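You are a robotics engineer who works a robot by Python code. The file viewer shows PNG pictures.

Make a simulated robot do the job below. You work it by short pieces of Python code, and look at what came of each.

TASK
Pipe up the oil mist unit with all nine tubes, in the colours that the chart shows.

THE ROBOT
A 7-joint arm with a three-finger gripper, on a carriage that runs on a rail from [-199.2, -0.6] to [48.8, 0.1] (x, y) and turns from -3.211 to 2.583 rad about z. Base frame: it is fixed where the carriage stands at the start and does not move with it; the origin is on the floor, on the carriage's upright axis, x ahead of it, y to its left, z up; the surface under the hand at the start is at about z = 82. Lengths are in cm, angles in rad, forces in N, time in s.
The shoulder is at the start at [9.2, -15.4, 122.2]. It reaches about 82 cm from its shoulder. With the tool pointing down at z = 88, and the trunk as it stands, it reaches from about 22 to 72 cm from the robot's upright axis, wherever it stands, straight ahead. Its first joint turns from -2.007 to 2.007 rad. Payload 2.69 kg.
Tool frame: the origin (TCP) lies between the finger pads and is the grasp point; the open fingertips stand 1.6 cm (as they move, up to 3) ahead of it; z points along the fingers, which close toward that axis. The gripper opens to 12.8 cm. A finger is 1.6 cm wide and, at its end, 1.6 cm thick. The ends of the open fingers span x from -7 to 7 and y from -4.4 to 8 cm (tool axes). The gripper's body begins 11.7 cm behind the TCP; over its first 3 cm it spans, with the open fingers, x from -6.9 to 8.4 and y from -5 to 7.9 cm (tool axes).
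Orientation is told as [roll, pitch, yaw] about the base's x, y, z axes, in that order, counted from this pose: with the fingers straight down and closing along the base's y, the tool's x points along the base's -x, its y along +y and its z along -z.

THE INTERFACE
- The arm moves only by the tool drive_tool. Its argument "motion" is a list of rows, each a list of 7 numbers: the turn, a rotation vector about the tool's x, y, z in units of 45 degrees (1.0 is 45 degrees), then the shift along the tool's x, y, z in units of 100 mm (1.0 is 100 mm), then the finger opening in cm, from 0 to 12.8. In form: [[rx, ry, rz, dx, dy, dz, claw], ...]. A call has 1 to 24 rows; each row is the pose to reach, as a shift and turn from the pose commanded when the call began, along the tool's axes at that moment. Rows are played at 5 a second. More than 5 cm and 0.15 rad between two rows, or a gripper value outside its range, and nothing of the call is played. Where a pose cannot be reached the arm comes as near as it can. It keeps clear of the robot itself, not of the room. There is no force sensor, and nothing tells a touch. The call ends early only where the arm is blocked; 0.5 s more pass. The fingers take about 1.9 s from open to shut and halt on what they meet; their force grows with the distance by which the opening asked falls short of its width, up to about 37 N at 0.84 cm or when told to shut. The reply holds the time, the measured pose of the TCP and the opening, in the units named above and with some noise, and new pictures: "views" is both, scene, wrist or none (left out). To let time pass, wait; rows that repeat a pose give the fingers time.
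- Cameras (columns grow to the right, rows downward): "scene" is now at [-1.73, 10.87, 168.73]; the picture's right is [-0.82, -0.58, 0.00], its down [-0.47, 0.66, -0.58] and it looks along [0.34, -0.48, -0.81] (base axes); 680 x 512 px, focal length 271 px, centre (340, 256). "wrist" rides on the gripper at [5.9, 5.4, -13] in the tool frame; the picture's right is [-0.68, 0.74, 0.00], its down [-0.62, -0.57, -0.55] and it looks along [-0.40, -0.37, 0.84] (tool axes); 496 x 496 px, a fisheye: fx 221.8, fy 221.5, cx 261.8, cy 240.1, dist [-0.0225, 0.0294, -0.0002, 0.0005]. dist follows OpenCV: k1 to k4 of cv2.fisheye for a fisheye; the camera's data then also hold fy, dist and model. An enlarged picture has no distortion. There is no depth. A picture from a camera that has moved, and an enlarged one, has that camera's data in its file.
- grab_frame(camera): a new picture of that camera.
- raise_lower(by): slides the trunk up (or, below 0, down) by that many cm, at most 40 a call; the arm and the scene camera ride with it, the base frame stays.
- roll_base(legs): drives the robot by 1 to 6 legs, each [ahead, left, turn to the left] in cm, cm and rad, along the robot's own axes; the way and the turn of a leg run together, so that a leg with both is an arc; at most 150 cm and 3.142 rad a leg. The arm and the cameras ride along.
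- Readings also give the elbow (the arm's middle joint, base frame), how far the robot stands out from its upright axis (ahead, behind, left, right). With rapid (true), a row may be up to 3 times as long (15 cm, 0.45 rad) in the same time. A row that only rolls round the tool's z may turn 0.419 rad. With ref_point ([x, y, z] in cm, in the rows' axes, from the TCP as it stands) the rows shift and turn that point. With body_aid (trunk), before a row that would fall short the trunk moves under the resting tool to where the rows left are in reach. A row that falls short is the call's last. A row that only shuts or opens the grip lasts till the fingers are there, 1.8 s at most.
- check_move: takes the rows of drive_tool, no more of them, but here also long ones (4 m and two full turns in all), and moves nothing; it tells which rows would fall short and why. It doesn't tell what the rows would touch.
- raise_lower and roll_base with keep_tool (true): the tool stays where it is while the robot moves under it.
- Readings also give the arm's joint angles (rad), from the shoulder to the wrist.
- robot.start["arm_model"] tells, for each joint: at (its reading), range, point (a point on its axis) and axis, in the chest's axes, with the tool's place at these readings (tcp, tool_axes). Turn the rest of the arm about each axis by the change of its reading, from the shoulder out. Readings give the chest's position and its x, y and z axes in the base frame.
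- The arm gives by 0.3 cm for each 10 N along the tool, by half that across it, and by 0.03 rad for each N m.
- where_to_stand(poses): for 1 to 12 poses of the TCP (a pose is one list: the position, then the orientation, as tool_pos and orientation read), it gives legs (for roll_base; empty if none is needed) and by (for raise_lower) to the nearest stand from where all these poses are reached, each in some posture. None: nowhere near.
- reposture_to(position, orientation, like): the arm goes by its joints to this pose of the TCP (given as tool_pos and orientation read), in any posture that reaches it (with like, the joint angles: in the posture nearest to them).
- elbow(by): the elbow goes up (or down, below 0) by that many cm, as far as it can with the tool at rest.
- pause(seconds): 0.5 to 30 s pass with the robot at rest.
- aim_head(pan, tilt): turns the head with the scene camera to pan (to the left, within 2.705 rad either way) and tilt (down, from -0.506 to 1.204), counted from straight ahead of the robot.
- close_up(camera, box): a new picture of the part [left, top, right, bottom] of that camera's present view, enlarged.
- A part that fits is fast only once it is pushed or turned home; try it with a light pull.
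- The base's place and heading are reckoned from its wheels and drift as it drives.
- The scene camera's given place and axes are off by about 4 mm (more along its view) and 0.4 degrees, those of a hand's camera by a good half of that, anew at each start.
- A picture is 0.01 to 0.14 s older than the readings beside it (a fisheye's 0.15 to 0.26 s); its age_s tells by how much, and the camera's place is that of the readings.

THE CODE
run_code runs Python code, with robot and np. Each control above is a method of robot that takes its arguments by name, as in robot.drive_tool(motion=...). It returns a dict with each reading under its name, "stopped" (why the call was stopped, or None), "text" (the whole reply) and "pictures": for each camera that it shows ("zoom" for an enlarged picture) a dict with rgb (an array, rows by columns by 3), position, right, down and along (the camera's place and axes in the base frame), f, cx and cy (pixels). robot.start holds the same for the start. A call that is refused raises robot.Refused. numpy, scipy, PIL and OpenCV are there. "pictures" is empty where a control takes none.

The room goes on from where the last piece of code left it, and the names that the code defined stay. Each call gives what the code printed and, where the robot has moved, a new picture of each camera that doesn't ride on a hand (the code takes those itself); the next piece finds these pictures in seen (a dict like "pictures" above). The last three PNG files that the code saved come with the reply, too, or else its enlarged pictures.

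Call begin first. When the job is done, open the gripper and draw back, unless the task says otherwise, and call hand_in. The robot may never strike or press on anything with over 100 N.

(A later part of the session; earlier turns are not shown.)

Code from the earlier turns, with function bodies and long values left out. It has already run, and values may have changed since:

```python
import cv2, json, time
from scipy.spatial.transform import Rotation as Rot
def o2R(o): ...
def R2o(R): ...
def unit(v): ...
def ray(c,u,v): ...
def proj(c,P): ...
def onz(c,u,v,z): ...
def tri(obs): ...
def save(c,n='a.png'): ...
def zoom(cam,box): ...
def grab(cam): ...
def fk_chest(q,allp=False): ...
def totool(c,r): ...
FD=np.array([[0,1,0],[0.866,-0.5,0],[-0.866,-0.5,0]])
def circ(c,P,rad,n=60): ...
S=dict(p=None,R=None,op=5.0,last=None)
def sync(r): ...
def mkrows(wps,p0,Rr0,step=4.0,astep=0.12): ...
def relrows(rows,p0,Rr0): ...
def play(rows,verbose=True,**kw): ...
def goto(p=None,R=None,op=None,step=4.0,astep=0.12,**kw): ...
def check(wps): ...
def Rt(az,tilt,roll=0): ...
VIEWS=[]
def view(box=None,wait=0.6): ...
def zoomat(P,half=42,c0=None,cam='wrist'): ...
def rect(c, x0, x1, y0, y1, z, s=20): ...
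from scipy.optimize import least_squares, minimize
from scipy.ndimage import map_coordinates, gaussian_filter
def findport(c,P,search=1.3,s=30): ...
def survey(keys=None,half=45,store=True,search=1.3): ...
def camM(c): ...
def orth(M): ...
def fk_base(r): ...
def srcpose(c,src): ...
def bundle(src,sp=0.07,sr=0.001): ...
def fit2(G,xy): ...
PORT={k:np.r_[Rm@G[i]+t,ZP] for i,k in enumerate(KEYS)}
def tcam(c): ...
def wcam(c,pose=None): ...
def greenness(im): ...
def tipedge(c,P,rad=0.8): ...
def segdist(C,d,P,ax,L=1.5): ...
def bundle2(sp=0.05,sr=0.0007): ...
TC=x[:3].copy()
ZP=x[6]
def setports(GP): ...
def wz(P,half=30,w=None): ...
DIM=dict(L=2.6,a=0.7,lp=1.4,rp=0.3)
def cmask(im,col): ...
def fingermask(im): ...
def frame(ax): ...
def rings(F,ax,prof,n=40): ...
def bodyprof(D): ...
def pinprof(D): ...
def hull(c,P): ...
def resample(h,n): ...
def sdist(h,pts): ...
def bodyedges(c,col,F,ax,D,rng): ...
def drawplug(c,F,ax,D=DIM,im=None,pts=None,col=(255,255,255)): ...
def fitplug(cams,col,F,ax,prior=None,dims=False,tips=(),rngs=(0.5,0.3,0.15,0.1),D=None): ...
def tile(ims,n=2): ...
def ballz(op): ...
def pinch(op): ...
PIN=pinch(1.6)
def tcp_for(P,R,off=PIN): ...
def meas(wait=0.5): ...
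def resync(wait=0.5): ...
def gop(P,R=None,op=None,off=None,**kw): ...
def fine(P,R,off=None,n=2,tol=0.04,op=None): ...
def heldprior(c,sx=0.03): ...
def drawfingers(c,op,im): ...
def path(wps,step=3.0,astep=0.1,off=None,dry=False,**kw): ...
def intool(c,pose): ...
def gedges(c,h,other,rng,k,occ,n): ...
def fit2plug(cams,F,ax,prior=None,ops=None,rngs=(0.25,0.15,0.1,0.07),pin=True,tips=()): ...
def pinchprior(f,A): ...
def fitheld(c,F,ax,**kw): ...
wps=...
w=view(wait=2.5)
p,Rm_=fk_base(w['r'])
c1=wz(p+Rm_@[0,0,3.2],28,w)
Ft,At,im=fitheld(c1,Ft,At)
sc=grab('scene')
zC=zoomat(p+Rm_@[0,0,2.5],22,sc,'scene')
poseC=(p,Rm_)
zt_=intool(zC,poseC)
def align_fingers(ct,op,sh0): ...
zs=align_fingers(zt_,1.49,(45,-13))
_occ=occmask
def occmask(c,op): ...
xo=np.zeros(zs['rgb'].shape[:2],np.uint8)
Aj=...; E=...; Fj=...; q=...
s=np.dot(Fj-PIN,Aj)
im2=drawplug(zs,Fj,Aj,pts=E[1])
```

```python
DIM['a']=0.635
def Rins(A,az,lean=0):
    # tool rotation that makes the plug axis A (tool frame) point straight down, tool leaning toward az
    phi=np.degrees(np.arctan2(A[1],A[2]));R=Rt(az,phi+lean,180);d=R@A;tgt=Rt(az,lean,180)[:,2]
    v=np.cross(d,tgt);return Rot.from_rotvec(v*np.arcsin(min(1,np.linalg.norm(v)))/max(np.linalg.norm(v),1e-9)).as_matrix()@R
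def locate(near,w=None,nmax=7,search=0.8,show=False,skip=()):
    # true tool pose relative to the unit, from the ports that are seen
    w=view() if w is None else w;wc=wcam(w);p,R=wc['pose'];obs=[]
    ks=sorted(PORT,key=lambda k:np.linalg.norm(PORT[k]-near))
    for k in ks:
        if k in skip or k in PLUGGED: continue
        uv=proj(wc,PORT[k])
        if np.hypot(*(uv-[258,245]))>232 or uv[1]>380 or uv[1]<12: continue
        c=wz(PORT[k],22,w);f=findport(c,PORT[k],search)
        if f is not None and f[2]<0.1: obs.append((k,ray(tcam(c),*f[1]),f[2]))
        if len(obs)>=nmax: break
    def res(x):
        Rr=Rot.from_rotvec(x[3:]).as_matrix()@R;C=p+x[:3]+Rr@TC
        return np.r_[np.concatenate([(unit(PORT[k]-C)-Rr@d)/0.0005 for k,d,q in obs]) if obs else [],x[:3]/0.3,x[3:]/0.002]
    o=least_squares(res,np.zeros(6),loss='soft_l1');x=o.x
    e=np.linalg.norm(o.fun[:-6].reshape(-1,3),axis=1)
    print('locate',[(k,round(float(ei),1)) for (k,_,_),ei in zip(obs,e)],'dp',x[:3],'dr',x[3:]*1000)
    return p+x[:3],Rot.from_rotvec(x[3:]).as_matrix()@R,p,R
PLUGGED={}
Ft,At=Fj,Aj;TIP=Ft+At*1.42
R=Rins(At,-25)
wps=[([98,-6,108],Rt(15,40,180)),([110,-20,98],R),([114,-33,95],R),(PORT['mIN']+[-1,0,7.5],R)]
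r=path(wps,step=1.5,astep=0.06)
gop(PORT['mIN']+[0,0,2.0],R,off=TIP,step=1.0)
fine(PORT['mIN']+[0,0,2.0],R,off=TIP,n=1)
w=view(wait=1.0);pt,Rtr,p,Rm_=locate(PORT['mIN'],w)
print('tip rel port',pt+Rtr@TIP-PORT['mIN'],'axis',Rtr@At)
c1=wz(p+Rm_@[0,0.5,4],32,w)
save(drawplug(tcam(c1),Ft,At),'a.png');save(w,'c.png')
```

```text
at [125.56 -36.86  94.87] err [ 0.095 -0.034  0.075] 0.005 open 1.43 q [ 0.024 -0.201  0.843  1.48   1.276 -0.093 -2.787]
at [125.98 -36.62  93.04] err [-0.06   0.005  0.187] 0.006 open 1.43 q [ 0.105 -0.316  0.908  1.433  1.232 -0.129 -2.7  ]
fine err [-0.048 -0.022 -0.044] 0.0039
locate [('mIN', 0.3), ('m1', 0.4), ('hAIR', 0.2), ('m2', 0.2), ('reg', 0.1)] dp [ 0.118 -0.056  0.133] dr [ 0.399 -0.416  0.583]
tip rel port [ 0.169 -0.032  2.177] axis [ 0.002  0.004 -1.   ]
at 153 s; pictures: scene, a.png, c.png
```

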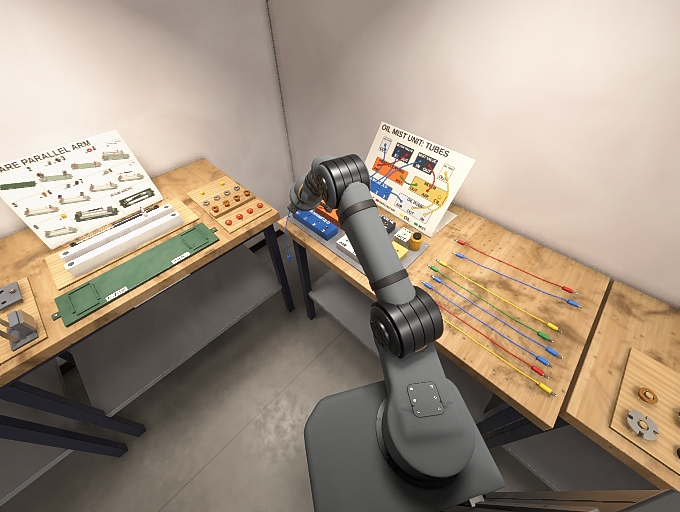

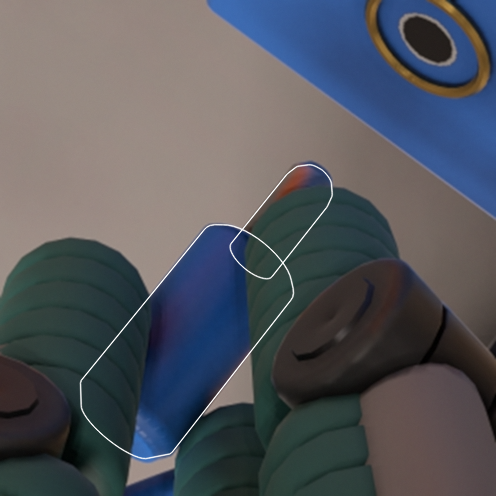

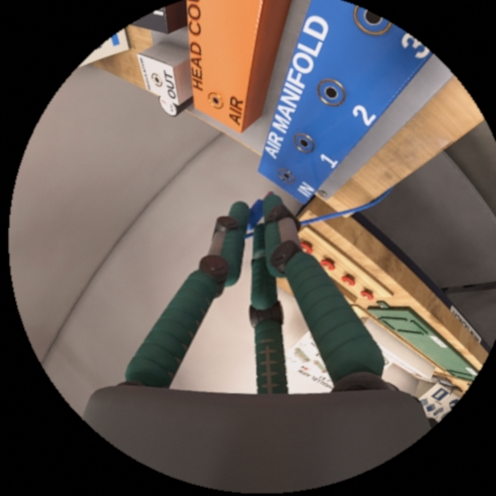

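```python
def dmove(d,step=0.5,verbose=False,**kw): return goto(S['p']+np.array(d,float),step=step,verbose=verbose,**kw)
def look(k,refit=False,wait=0.6,nmax=5):
    global Ft,At,TIP
    w=view(wait=wait);pt,Rtr,p,Rm_=locate(PORT[k],w,nmax=nmax)
    c=wz(p+Rm_@[0,0.6,3.9],30,w);ct=tcam(c)
    if refit:
        F0,A0=Ft.copy(),At.copy()
        Ft,At,E,q=fit2plug([ct],Ft,At,prior=lambda f,A:[(f-A*2.1)[0]/0.004,(A[0]-A0[0])/0.002],ops=[w['r']['opening']],rngs=(0.15,0.1,0.07))
        TIP=Ft+At*1.42;s=np.dot(Ft-PIN,At);print('refit dtip',TIP-(F0+A0*1.42),'phi',round(np.degrees(np.arctan2(At[1],At[2])),1),'s',round(s,2),'off',Ft-At*s-PIN,q)
    im=drawplug(ct,Ft,At);cw=wcam(c,(pt,Rtr));t=np.linspace(0,2*np.pi,40)
    for rr in (0.33,0.85): cv2.polylines(im,[np.int32(proj(cw,PORT[k]+rr*np.c_[np.cos(t),np.sin(t),0*t])*16)],False,(0,255,255),1,cv2.LINE_AA,4)
    e=pt+Rtr@TIP-PORT[k];print('tip rel port',e,'axis',Rtr@At,'open',w['r']['opening'],'fk-cmd',p-S['p'])
    return e,im,c
e=pt+Rtr@TIP-PORT['mIN']
dmove([-e[0],-e[1],0.5-e[2]])
e,im,c=look('mIN',True)
save(tile([im,c['rgb']]),'a.png')
```

```text
locate [('m1', 0.3), ('hAIR', 0.3), ('m2', 0.3), ('reg', 0.2)] dp [ 0.047 -0.147  0.074] dr [ 0.277 -0.113 -0.746]
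refit dtip [0.011 0.028 0.011] phi 48.5 s 2.17 off [ 0.004 -0.302  0.342] (69, 0.93)
tip rel port [-0.064  0.006  0.566] axis [ 0.003  0.001 -1.   ] open 1.43 fk-cmd [0.018 0.104 0.15 ]
at 155 s; pictures: scene, a.png
```

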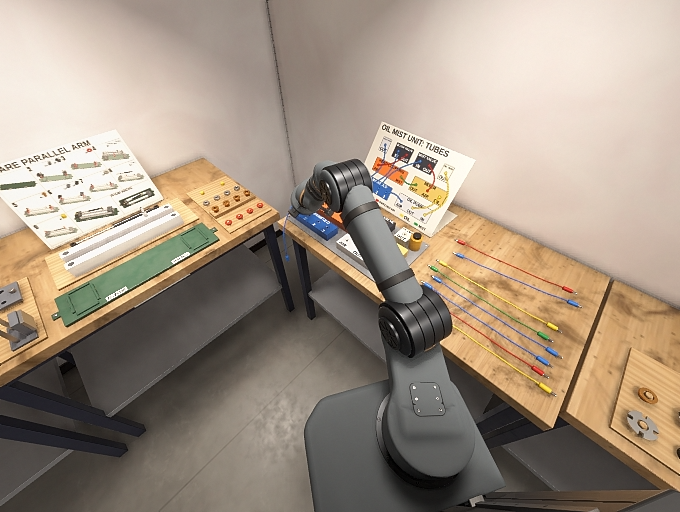

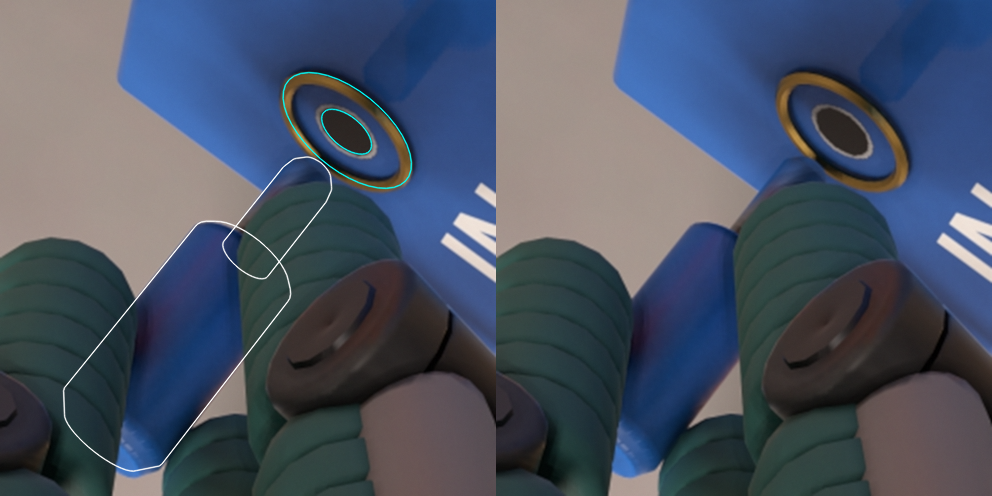

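```python
dmove([-e[0],-e[1],-0.5],step=0.25)
e,im1,c=look('mIN',False);a=c['rgb']
dmove([0,0,-0.45],step=0.15)
e,im2,c=look('mIN',False)
save(tile([im1,a,im2,c['rgb']]),'a.png')
```

```text
locate [('m1', 0.7), ('hAIR', 0.3), ('m2', 0.4), ('reg', 0.2)] dp [ 0.151 -0.051  0.158] dr [ 0.099 -0.769  0.285]
tip rel port [0.082 0.032 0.03 ] axis [ 0.002  0.001 -1.   ] open 1.43 fk-cmd [0.002 0.04  0.033]
locate [('m1', 0.3), ('hAIR', 0.3), ('m2', 0.1), ('reg', 0.2)] dp [ 0.084 -0.17   0.119] dr [ 0.798 -0.016 -1.357]
tip rel port [ 0.02   0.01  -0.377] axis [ 0.003 -0.001 -1.   ] open 1.43 fk-cmd [0.001 0.142 0.111]
at 158 s; pictures: scene, a.png
```

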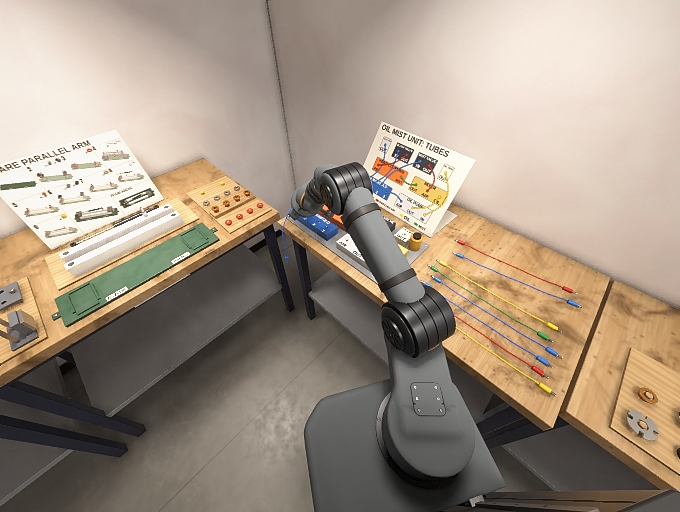

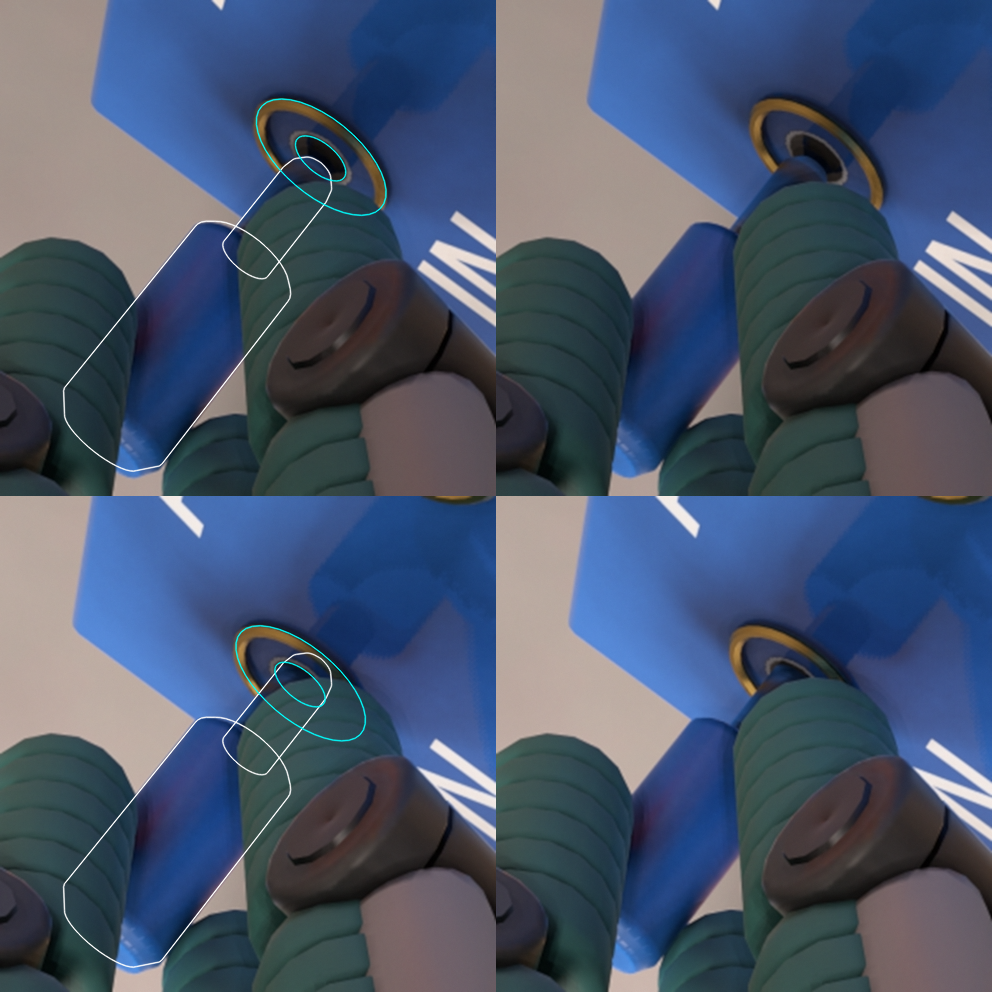

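```python
dmove([0,0,-0.3],step=0.15)
e,im1,c=look('mIN',False);a=c['rgb']
dmove([0,0,-0.3],step=0.15)
e,im2,c=look('mIN',False)
save(tile([im1,a,im2,c['rgb']]),'a.png')
```

```text
locate [('m1', 0.2), ('hAIR', 0.2), ('m2', 0.1), ('reg', 0.1)] dp [ 0.187 -0.09   0.182] dr [-0.311 -0.361  0.46 ]
tip rel port [ 0.015  0.012 -0.517] axis [ 0.005 -0.001 -1.   ] open 1.43 fk-cmd [-0.117  0.068  0.201]
locate [('m1', 0.1), ('hAIR', 0.3), ('m2', 0.2), ('reg', 0.2)] dp [ 0.222 -0.007  0.107] dr [-0.974 -0.325  1.982]
tip rel port [ 0.119 -0.023 -0.784] axis [ 0.007 -0.001 -1.   ] open 1.43 fk-cmd [-0.055 -0.047  0.304]
at 161 s; pictures: scene, a.png
```

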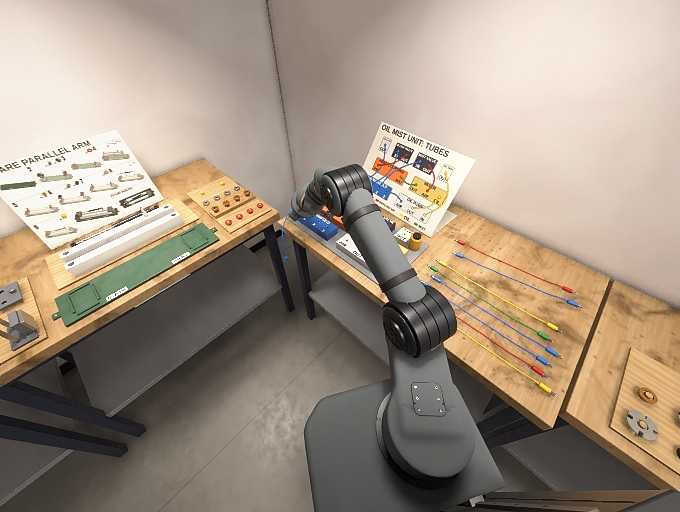

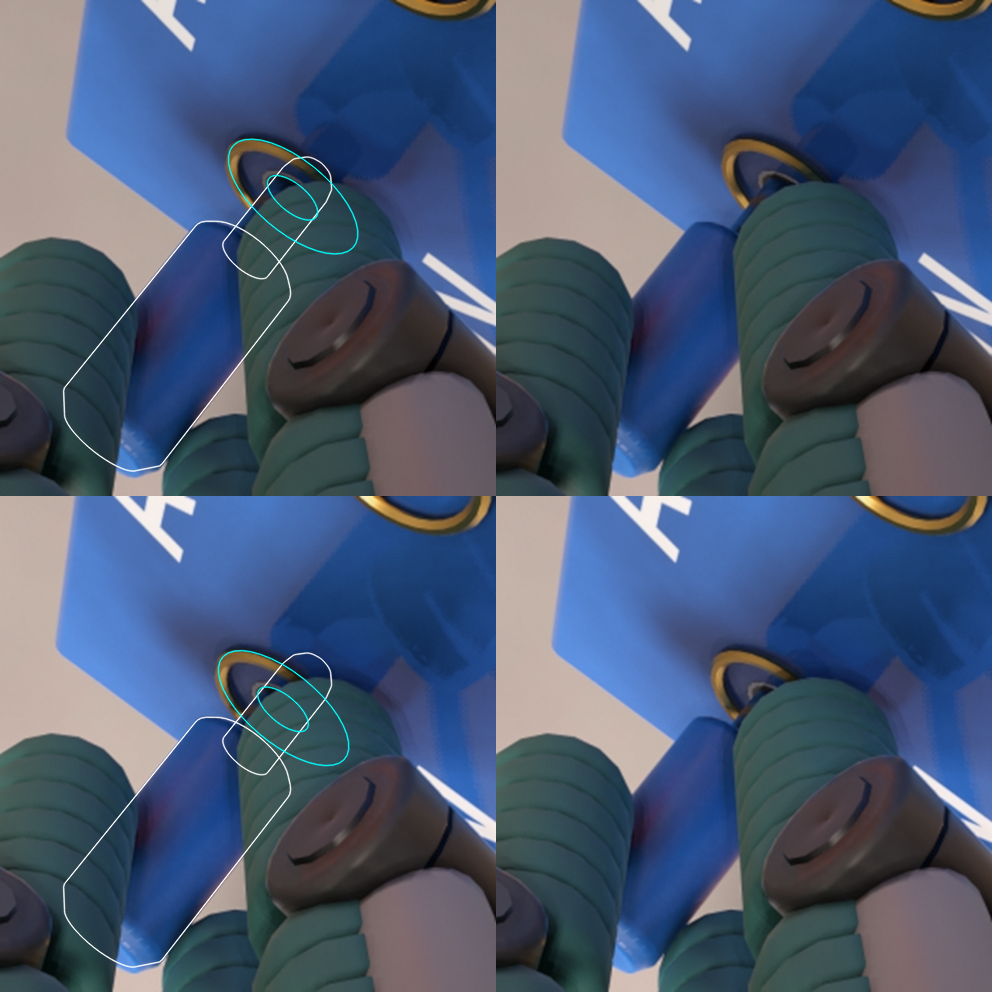

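```python
dmove([-0.05,0,-0.25],step=0.15)
e,im1,c=look('mIN',False);a=c['rgb']
dmove([0,0,0.2],step=0.15)
goto(op=1.9,verbose=False);goto(op=3.0,verbose=False)
dmove([0,0,0.6],step=0.3)
w=view(wait=1.0);pt,Rtr,p,Rm_=locate(PORT['mIN'],w,skip=['mIN'])
def seat(k,w,pose,z0=0.4,half=30):
    c=wcam(wz(PORT[k]+[0,0,1.3],half,w),pose)
    F,A,E,q=fit2plug([c],PORT[k]+[0,0,z0],[0,0,-1],prior=lambda f,A:np.r_[(f-PORT[k])[:2]/0.01,A[:2]/0.01],ops=[w['r']['opening']],pin=False,rngs=(0.35,0.2,0.1))
    print('seat',k,F-PORT[k],A,q);return F,A,drawplug(c,F,A,pts=E[0]),c
F,A,im2,c=seat('mIN',w,(pt,Rtr))
save(tile([im1,a,im2,c['rgb']]),'a.png')
```

```text
locate [('m1', 0.3), ('hAIR', 0.1), ('m2', 0.2), ('reg', 0.2)] dp [ 0.159 -0.142  0.149] dr [-0.077 -0.318 -0.212]
tip rel port [ 0.132 -0.026 -0.794] axis [ 0.01  -0.004 -1.   ] open 1.43 fk-cmd [0.055 0.092 0.492]
locate [('m1', 0.5), ('hAIR', 0.3), ('m2', 0.4), ('reg', 0.1)] dp [ 0.192 -0.017  0.137] dr [ 1.058 -0.22   1.12 ]
seat mIN [-0.004 -0.001  0.678] [-0.005 -0.004 -1.   ] (108, 0.95)
at 166 s; pictures: scene, a.png
```

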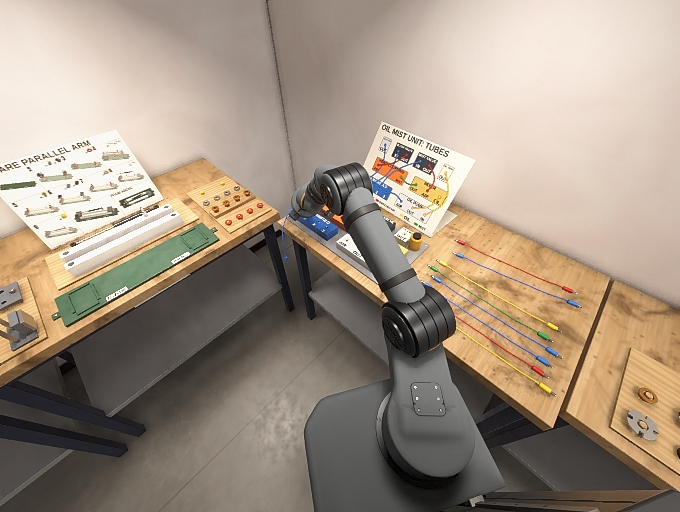

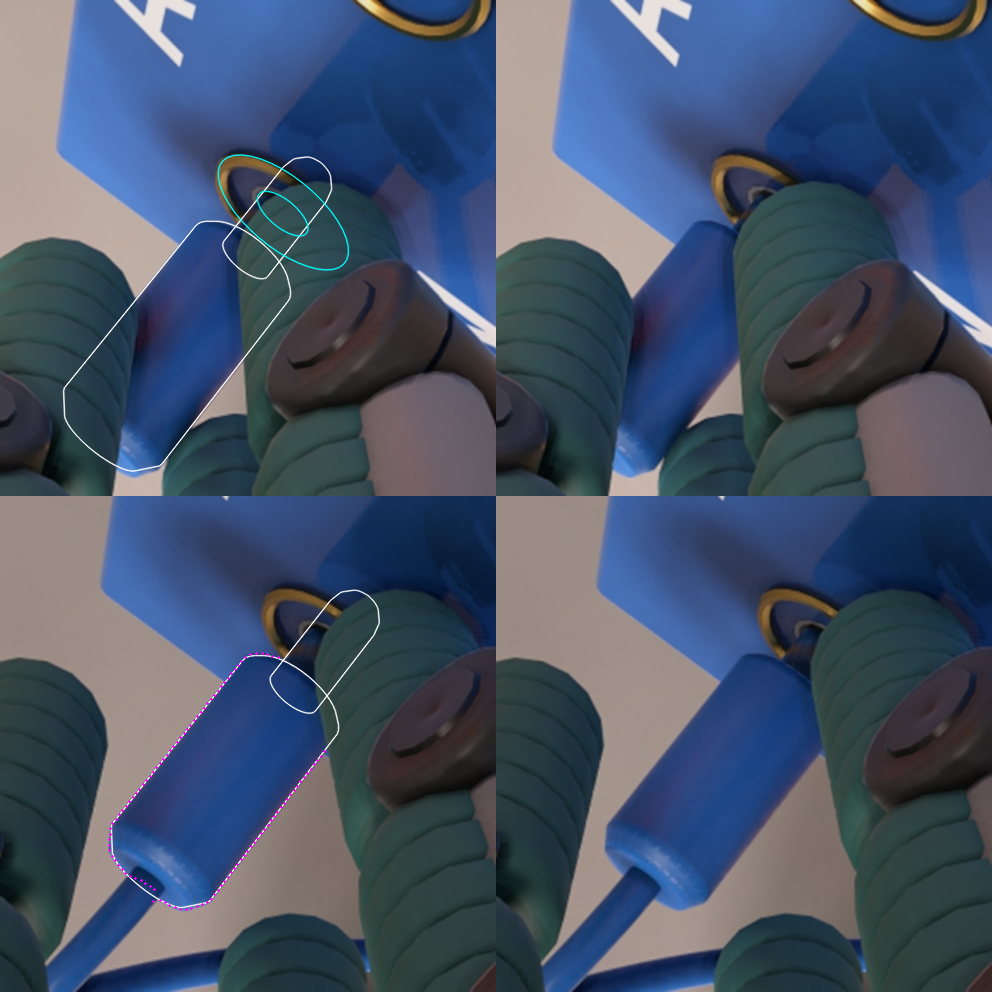

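```python
def vmove(P,off,k,R=None,op=None,step=0.5,n=1,skip=(),tol=0.05):
    # bring the tool point off to P (unit frame), by the ports seen
    R=S['R'] if R is None else R
    for i in range(n):
        w=view(wait=0.5);pt,Rtr,p,Rm_=locate(PORT[k],w,nmax=5,skip=skip)
        S['p'],S['R']=pt,Rtr
        if i>0 and np.linalg.norm(pt+Rtr@off-P)<tol: break
        gop(P,R,op,off,step=step,verbose=False)
def pushgeom(R,op=1.1):
    h=unit(np.r_[R[:2,2],0]);tilt=np.arccos(-R[2,2]);back=max(0.0,1.55-1.5*(op/2+0.8)*np.cos(tilt))
    return -h*back,pinch(op)
R=Rt(-25,48,180);sh,off=pushgeom(R);k='mIN'
vmove(PORT[k]+sh+[0,0,4.45],off,k,R,skip=[k])
goto(op=1.1,verbose=False)
w=view(wait=0.6);pt,Rtr,p,Rm_=locate(PORT[k],w,skip=[k]);print('pinch',pt+Rtr@off-PORT[k],sh,w['r']['opening'])
F,A,im2,c=seat(k,w,(pt,Rtr),0.68)
save(tile([im2,c['rgb']]),'a.png')
```

```text
locate [('m1', 0.5), ('hAIR', 0.3), ('m2', 0.4), ('reg', 0.1)] dp [ 0.192 -0.017  0.138] dr [ 1.057 -0.23   1.123]
locate [('m1', 0.2), ('hAIR', 0.5), ('m2', 0.1), ('reg', 0.4)] dp [ 0.059 -0.048 -0.053] dr [-0.525 -0.211  0.034]
pinch [-0.144  0.082  4.473] [-0.177  0.082 -0.   ] 1.1
seat mIN [-0.003  0.002  0.685] [-0.007  0.001 -1.   ] (75, 0.91)
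at 169 s; pictures: scene, a.png
```

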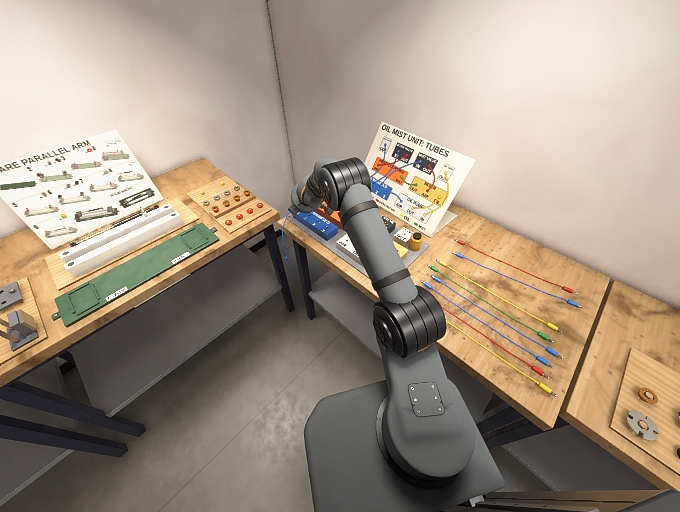

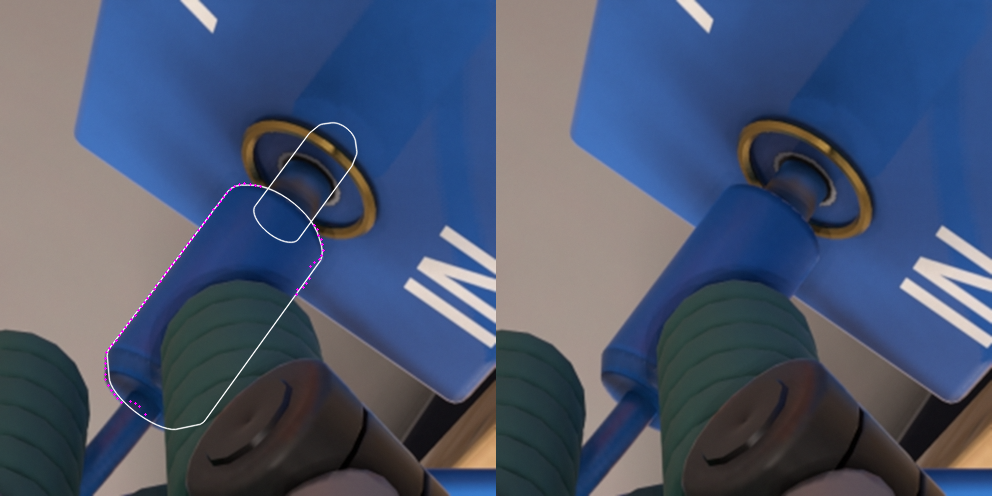

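```python
ims=[];g=0.68
for dz in [0.7,0.35,0.35]:
    dmove([0,0,-dz],step=0.2)
    w=view(wait=0.6);pt,Rtr,p,Rm_=locate(PORT[k],w,skip=[k]);print('pinch',pt+Rtr@off-PORT[k],'cmd',S['p']+S['R']@off-PORT[k],w['r']['opening'])
    F,A,im2,c=seat(k,w,(pt,Rtr),max(0,g-0.15));g=F[2]-ZP;ims+=[im2,c['rgb']]
save(tile(ims),'a.png')
```

```text
locate [('m1', 0.3), ('hAIR', 0.2), ('m2', 0.1), ('reg', 0.3)] dp [0.146 0.083 0.012] dr [ 0.348 -0.249  0.283]
pinch [-0.105  0.012  3.803] cmd [-0.177  0.082  3.75 ] 1.15
seat mIN [-0.004 -0.016  0.66 ] [-0.001  0.011 -1.   ] (57, 0.95)
locate [('m1', 0.4), ('hAIR', 0.1), ('m2', 0.3), ('reg', 0.1)] dp [0.133 0.078 0.024] dr [ 0.823 -0.01   0.883]
pinch [-0.029  0.041  3.738] cmd [-0.177  0.082  3.4  ] 1.15
seat mIN [-0.002 -0.007  0.669] [-0.002 -0.    -1.   ] (56, 0.89)
locate [('m1', 0.4), ('hAIR', 0.5), ('m2', 0.2), ('reg', 0.2)] dp [ 0.091 -0.035  0.078] dr [ 0.407 -0.435  0.017]
pinch [-0.052  0.049  3.607] cmd [-0.177  0.082  3.05 ] 1.2
seat mIN [-0.002 -0.007  0.58 ] [-0.002 -0.    -1.   ] (55, 0.89)
at 173 s; pictures: scene, a.png
```

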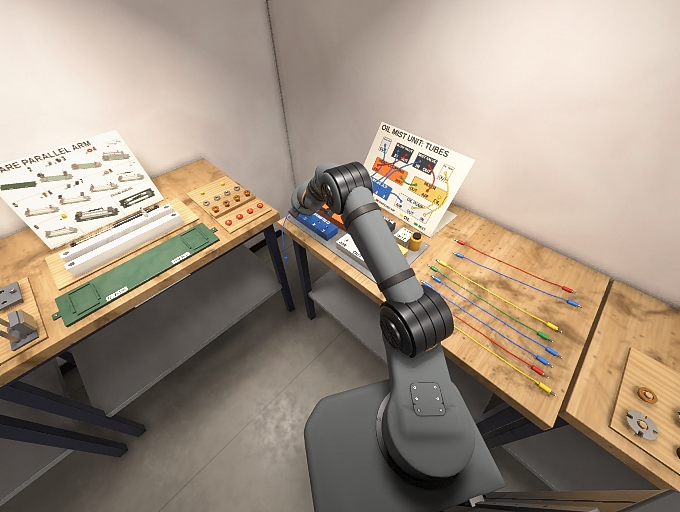

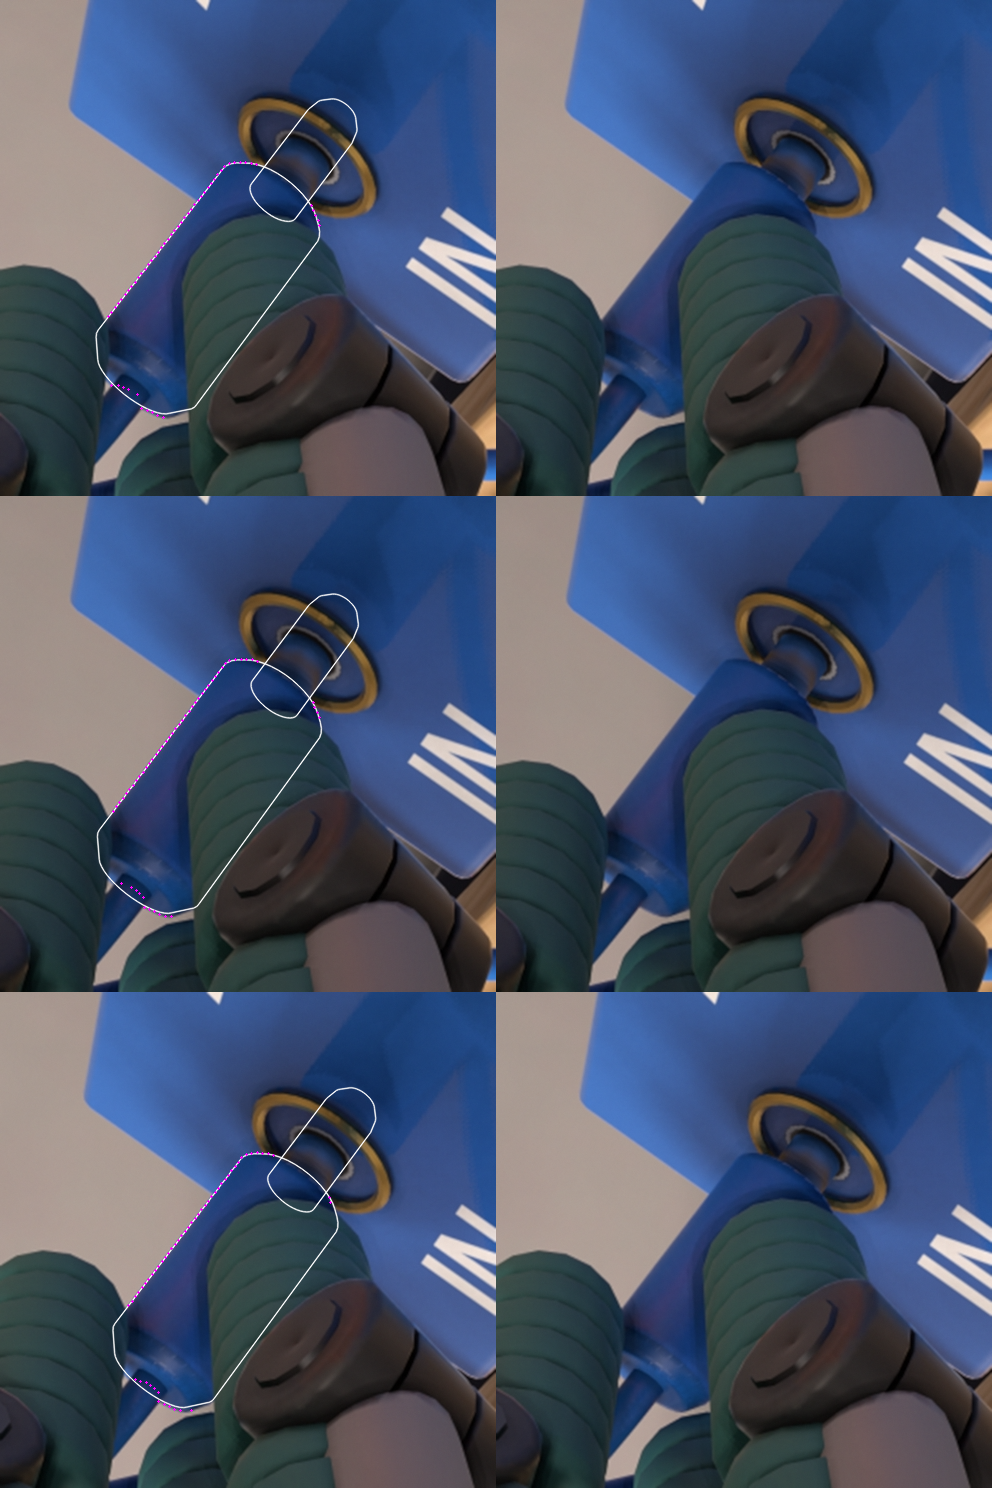

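```python
ims=[]
for dz in [0.25,0.25,0.2]:
    dmove([0,0,-dz],step=0.2)
    w=view(wait=0.6);pt,Rtr,p,Rm_=locate(PORT[k],w,skip=[k]);print('pinch',pt+Rtr@off-PORT[k],'cmd',S['p']+S['R']@off-PORT[k],w['r']['opening'],Rot.from_matrix(Rtr@S['R'].T).as_rotvec())
    F,A,im2,c=seat(k,w,(pt,Rtr),max(0,g-0.2));g=F[2]-ZP;ims+=[im2,c['rgb']]
save(tile(ims),'a.png')
```

```text
locate [('m1', 0.4), ('hAIR', 0.1), ('m2', 0.2), ('reg', 0.1)] dp [0.04  0.028 0.094] dr [ 0.733 -0.29   0.423]
pinch [-0.066  0.056  3.513] cmd [-0.177  0.082  2.8  ] 1.25 [-0.014 -0.013  0.   ]
seat mIN [-0.003 -0.012  0.511] [-0.002 -0.001 -1.   ] (51, 0.94)
locate [('m1', 0.4), ('hAIR', 0.1), ('m2', 0.3), ('reg', 0.1)] dp [-0.002 -0.086  0.133] dr [-0.194 -0.327 -0.555]
pinch [-0.053  0.028  3.45 ] cmd [-0.177  0.082  2.55 ] 1.25 [-0.015 -0.015 -0.001]
seat mIN [-0.004 -0.018  0.486] [-0.002  0.007 -1.   ] (50, 0.94)
locate [('m1', 0.4), ('hAIR', 0.2), ('m2', 0.3), ('reg', 0.1)] dp [0.049 0.046 0.117] dr [ 1.115 -0.294  0.702]
pinch [-0.045  0.041  3.4  ] cmd [-0.177  0.082  2.35 ] 1.26 [-0.016 -0.018 -0.   ]
seat mIN [-0.001 -0.012  0.28 ] [ 0.001  0.007 -1.   ] (56, 0.89)
at 177 s; pictures: scene, a.png
```

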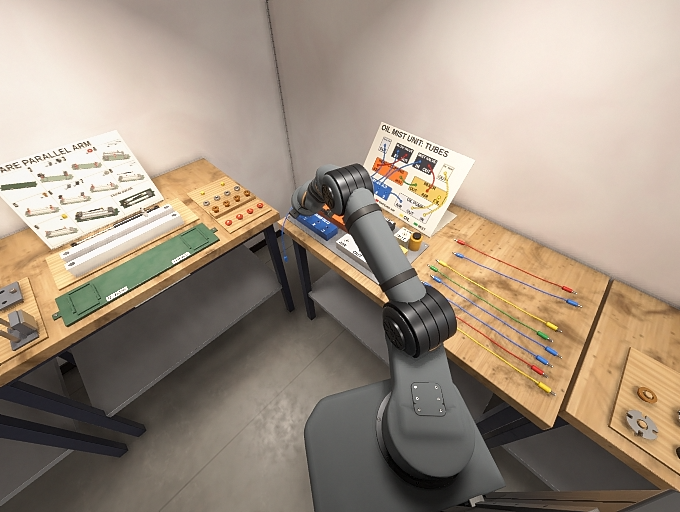

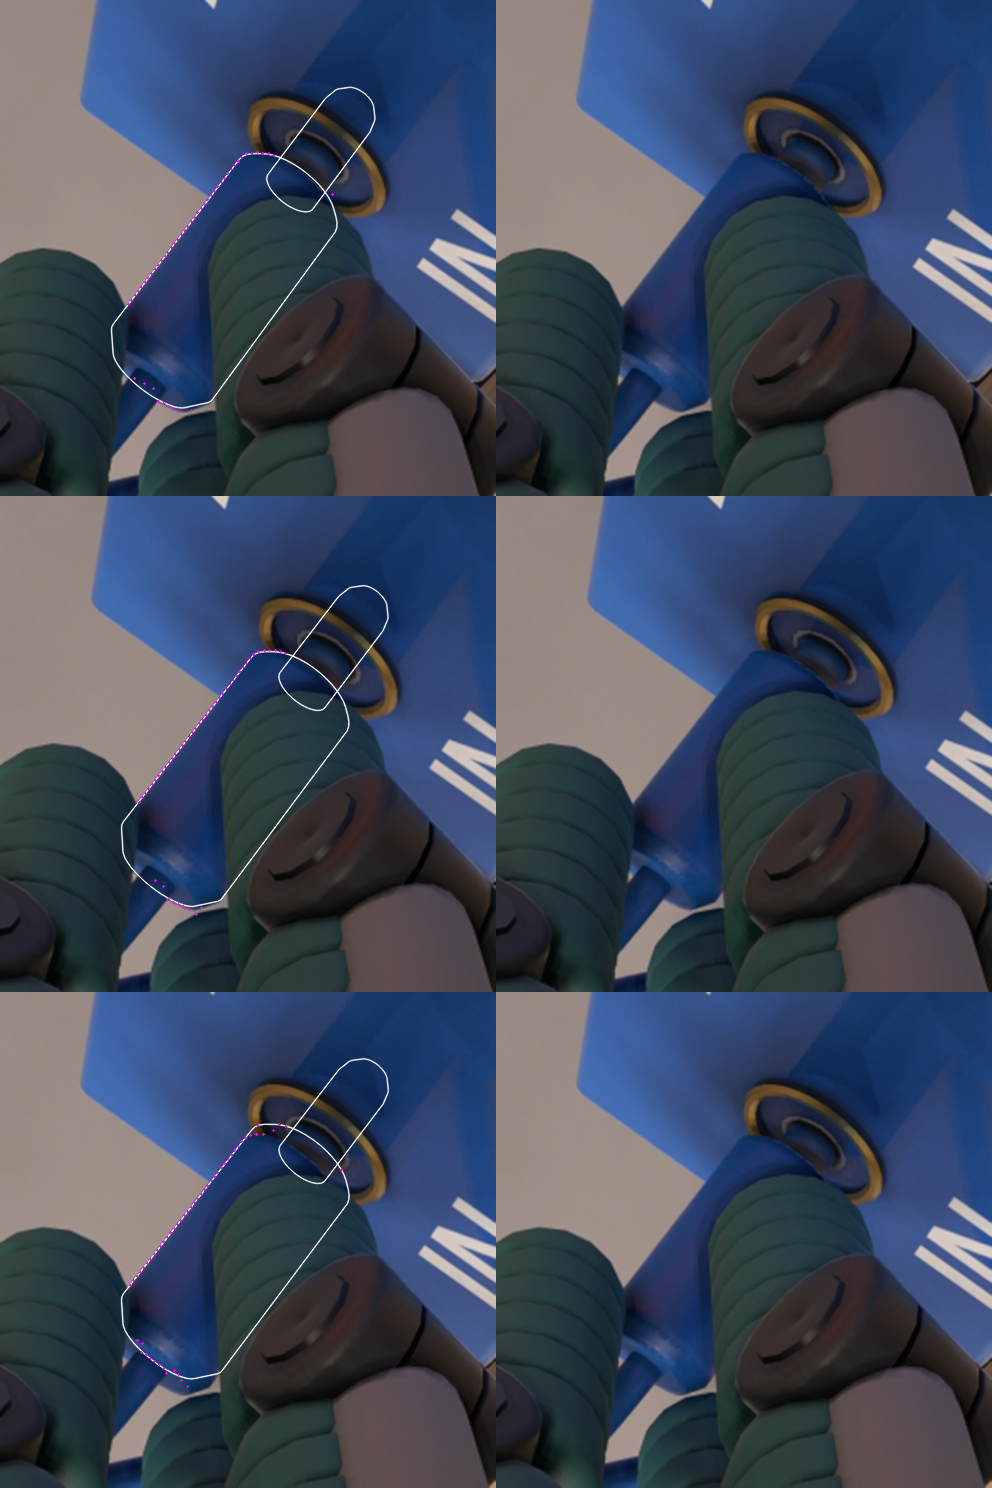

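```python
for c in VIEWS[-8:]:
    r=c['r'];print(np.array(r['joint angles']),r['chest position'],np.array(r['chest axes'])[2],c['cmd'][0])
def jac(r,off):
    q=np.array(r['joint angles']);p,R=fk_chest(q);C=orth(np.array(r['chest axes']).T);J=np.zeros((6,7))
    for i in range(7):
        d=q.copy();d[i]+=1e-5;p2,R2=fk_chest(d);J[:3,i]=C@((p2+R2@off)-(p+R@off))/1e-5;J[3:,i]=C@Rot.from_matrix(R2@R.T).as_rotvec()/1e-5
    return J
J=jac(S['last'],off);print(J)
h=unit(np.r_[R[:2,2],0])
Cc=J[:3]@J[:3].T;print(Cc[:,2]/Cc[2,2],h@Cc[:,2]/Cc[2,2])
dmove(np.array([0,0,0.4])-h*0.4,step=0.2)
w=view(wait=0.6);pt,Rtr,p,Rm_=locate(PORT[k],w,skip=[k]);print('pinch',pt+Rtr@off-PORT[k],'cmd',S['p']+S['R']@off-PORT[k],w['r']['opening'],Rot.from_matrix(Rtr@S['R'].T).as_rotvec())
F,A,im2,c=seat(k,w,(pt,Rtr),0.35);g=F[2]-ZP
save(tile([im2,c['rgb']]),'a.png')
```

```text
[ 0.265 -0.525  0.998  1.372  1.143 -0.173 -2.548] [48.22, 0.16, 110.33] [-0.  0.  1.] [125.927 -36.591  90.22 ]
[ 0.159 -0.374  0.951  1.389  1.162 -0.099 -2.616] [48.29, 0.03, 110.45] [0. 0. 1.] [126.39  -36.829  91.828]
[ 0.194 -0.417  0.976  1.37   1.148 -0.11  -2.592] [48.27, 0.04, 110.45] [-0.  0.  1.] [126.39  -36.829  91.128]
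[ 0.215 -0.445  0.984  1.36   1.141 -0.119 -2.576] [48.24, 0.14, 110.34] [-0.001  0.     1.   ] [126.39  -36.829  90.778]
[ 0.241 -0.482  0.995  1.351  1.133 -0.131 -2.557] [48.2, 0.16, 110.34] [-0.001  0.001  1.   ] [126.39  -36.829  90.428]
[ 0.253 -0.497  1.     1.347  1.129 -0.136 -2.548] [48.26, 0.17, 110.31] [-0.001  0.001  1.   ] [126.39  -36.829  90.178]
[ 0.264 -0.513  1.007  1.34   1.126 -0.14  -2.539] [48.23, 0.18, 110.31] [-0.002  0.001  1.   ] [126.39  -36.829  89.928]
[ 0.276 -0.527  1.012  1.335  1.121 -0.145 -2.531] [48.2, 0.19, 110.31] [-0.002  0.001  1.   ] [126.39  -36.829  89.728]
[[-34.857 -23.328 -19.783 -31.539  -2.989   0.264  -0.285]
 [-75.034 -64.384   6.06    9.675  -1.629  23.079  -0.61 ]
 [ -0.006   0.007 -68.437 -42.243  -2.433 -11.783   0.006]
 [  0.002   0.002   0.294   0.294   0.684   0.974   0.685]
 [ -0.001  -0.001   0.956   0.956  -0.21    0.095  -0.326]
 [ -1.     -1.     -0.     -0.     -0.699   0.208  -0.652]]
[ 0.407 -0.165  1.   ] 0.43846893963947564
locate [('m1', 0.3), ('hAIR', 0.3), ('m2', 0.3), ('reg', 0.2)] dp [-0.012 -0.116  0.133] dr [ 0.138 -0.12  -0.964]
pinch [-0.28   0.161  3.363] cmd [-0.539  0.251  2.75 ] 1.26 [-0.012 -0.011 -0.   ]
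seat mIN [-0.001  0.007  0.383] [-0.005 -0.018 -1.   ] (49, 0.94)
at 178 s; pictures: scene, a.png
```

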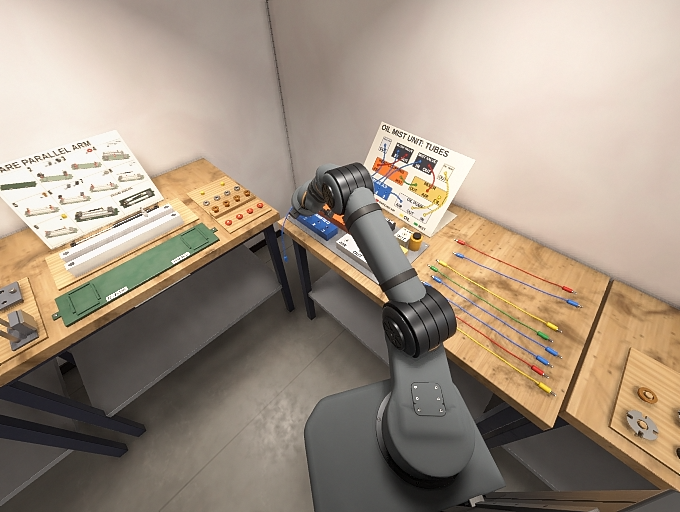

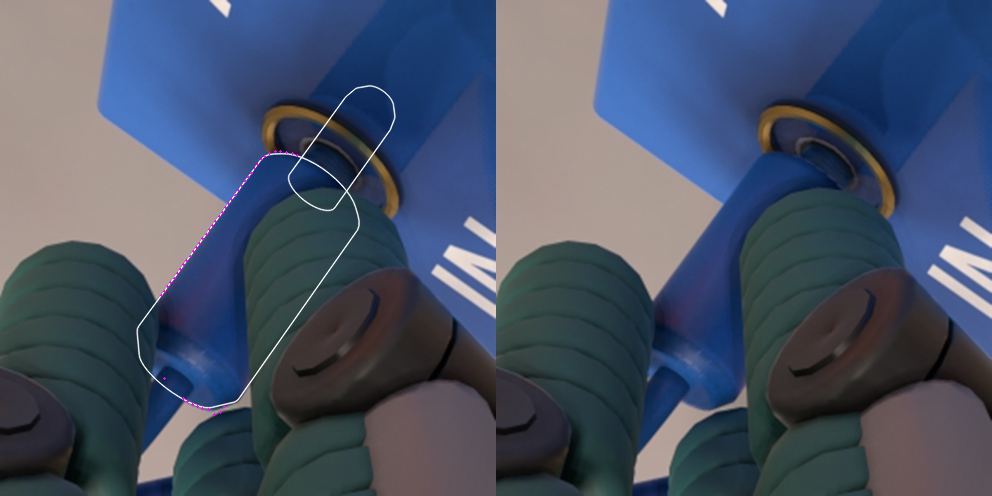

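```python
ims=[];tgt=np.array([-0.2,0.1,0])
for dz in [0.15,0.15,0.15]:
    e=pt+Rtr@off-PORT[k]-tgt;e[2]=0
    dmove(np.array([0,0,-dz])-h*0.2*dz-e*0.8,step=0.2)
    w=view(wait=0.6);pt,Rtr,p,Rm_=locate(PORT[k],w,skip=[k]);print('pinch',pt+Rtr@off-PORT[k],'cmd',S['p']+S['R']@off-PORT[k],w['r']['opening'],Rot.from_matrix(Rtr@S['R'].T).as_rotvec())
    F,A,im2,c=seat(k,w,(pt,Rtr),max(0,(pt+Rtr@off-PORT[k])[2]-2.97));g=F[2]-ZP;ims+=[im2,c['rgb']]
save(tile(ims),'a.png')
```

```text
locate [('m1', 0.4), ('hAIR', 0.2), ('m2', 0.3), ('reg', 0.2)] dp [-0.009 -0.021  0.067] dr [-0.416  0.046  1.634]
pinch [-0.319  0.14   3.362] cmd [-0.502  0.216  2.6  ] 1.26 [-0.012 -0.014  0.001]
seat mIN [-0.003 -0.001  0.38 ] [-0.005 -0.014 -1.   ] (48, 0.94)
locate [('m1', 0.3), ('hAIR', 0.3), ('m2', 0.3), ('reg', 0.1)] dp [0.043 0.038 0.154] dr [ 0.205 -0.229  1.039]
pinch [-0.235  0.101  3.331] cmd [-0.434  0.196  2.45 ] 1.26 [-0.014 -0.015  0.001]
seat mIN [-0.003 -0.008  0.374] [-0.003 -0.006 -1.   ] (49, 0.92)
locate [('m1', 0.2), ('hAIR', 0.2), ('m2', 0.1), ('reg', 0.2)] dp [ 0.02  -0.001  0.082] dr [ 0.258 -0.057  0.392]
pinch [-0.249  0.116  2.991] cmd [-0.434  0.208  2.3  ] 1.26 [-0.013 -0.013 -0.   ]
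seat mIN [-0.    -0.008 -0.177] [-0.001 -0.008 -1.   ] (55, 0.91)
at 182 s; pictures: scene, a.png
```

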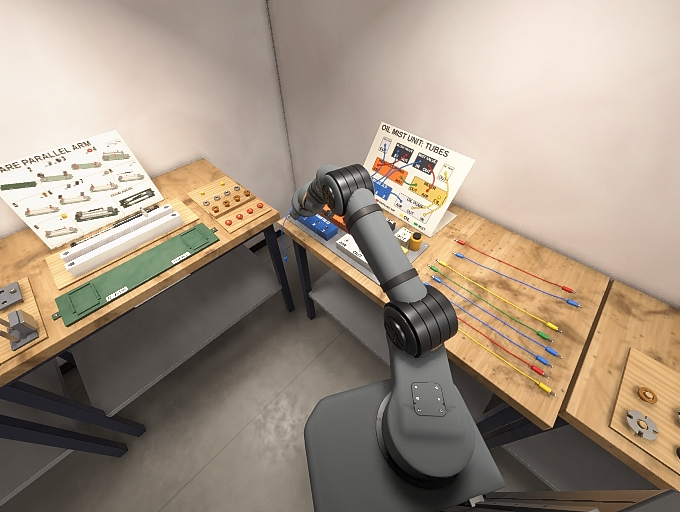

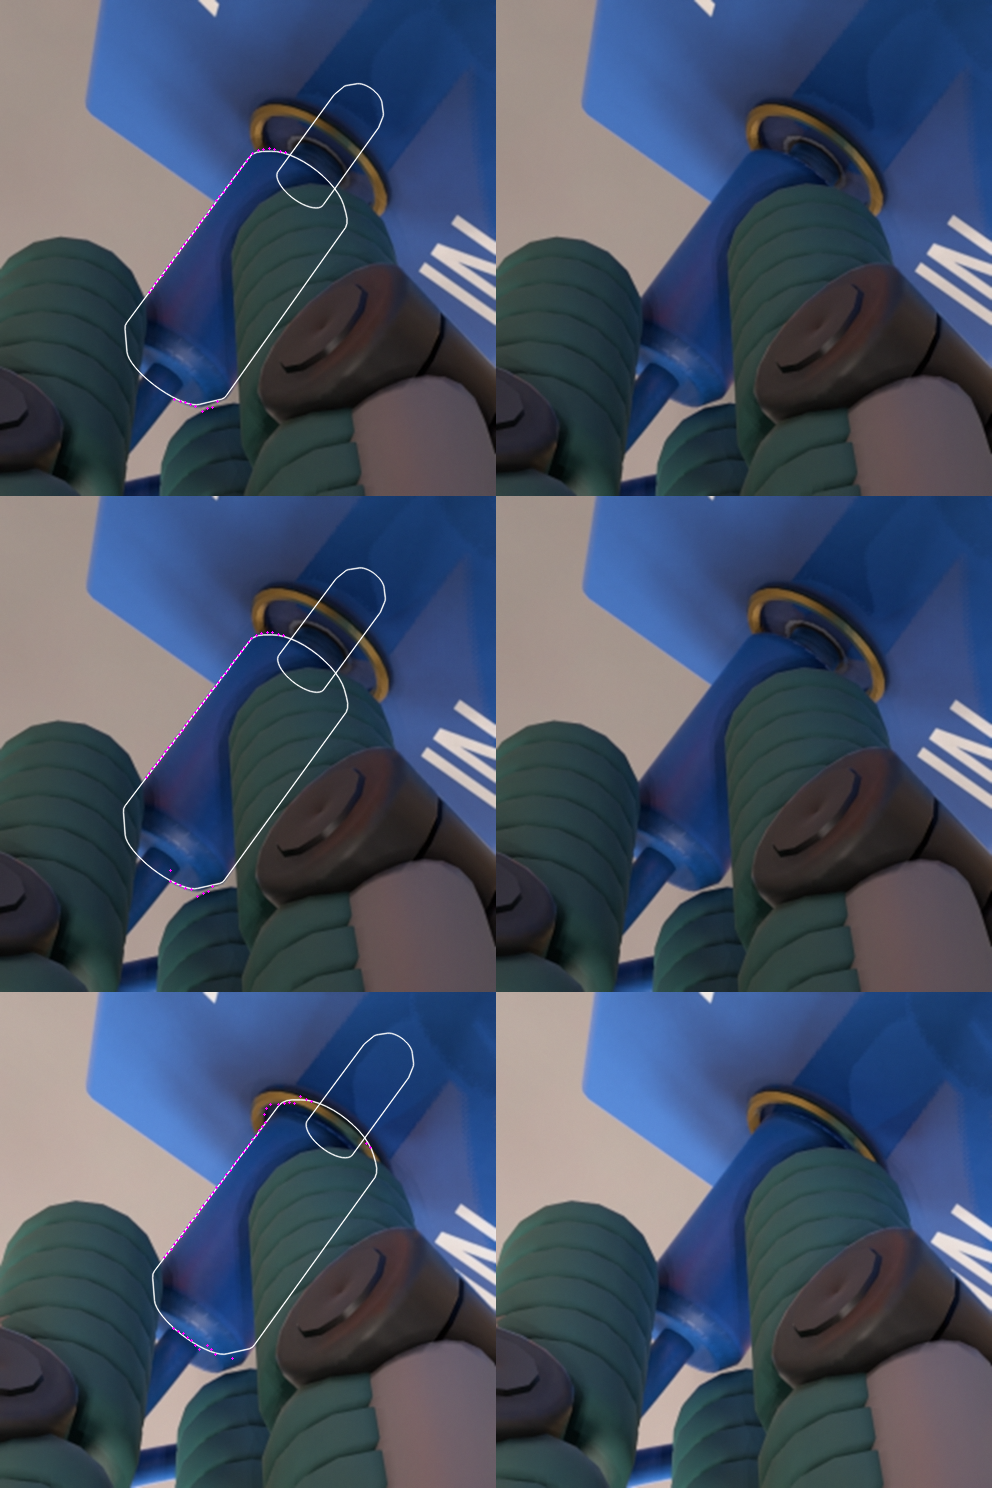

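```python
dmove(np.array([0,0,-0.25])-h*0.05,step=0.2)
w=view(wait=0.6);pt,Rtr,p,Rm_=locate(PORT[k],w,skip=[k]);print('pinch',pt+Rtr@off-PORT[k],'cmd',S['p']+S['R']@off-PORT[k],w['r']['opening'])
dmove(np.array([0,0,1.0])+h*0.3,step=0.3)
dmove([0,0,1.3],step=0.6)
goto(op=3.2,verbose=False)
w=view(wait=0.8);pt,Rtr,p,Rm_=locate(PORT[k],w,skip=[k])
F,A,im2,c=seat(k,w,(pt,Rtr),0.05)
save(tile([im2,c['rgb']]),'a.png');save(w,'c.png')
PLUGGED['mIN']='blue'
```

```text
locate [('m1', 0.3), ('hAIR', 0.4), ('m2', 0.3), ('reg', 0.3)] dp [-0.004 -0.036  0.095] dr [0.757 0.081 0.187]
pinch [-0.279  0.109  2.929] cmd [-0.479  0.229  2.05 ] 1.26
locate [('m1', 0.5), ('hAIR', 0.1), ('m2', 0.4), ('reg', 0.0)] dp [0.046 0.087 0.081] dr [0.478 0.059 1.255]
seat mIN [-0.004 -0.011 -0.01 ] [-0.006 -0.001 -1.   ] (77, 0.84)
at 187 s; pictures: scene, a.png, c.png
```

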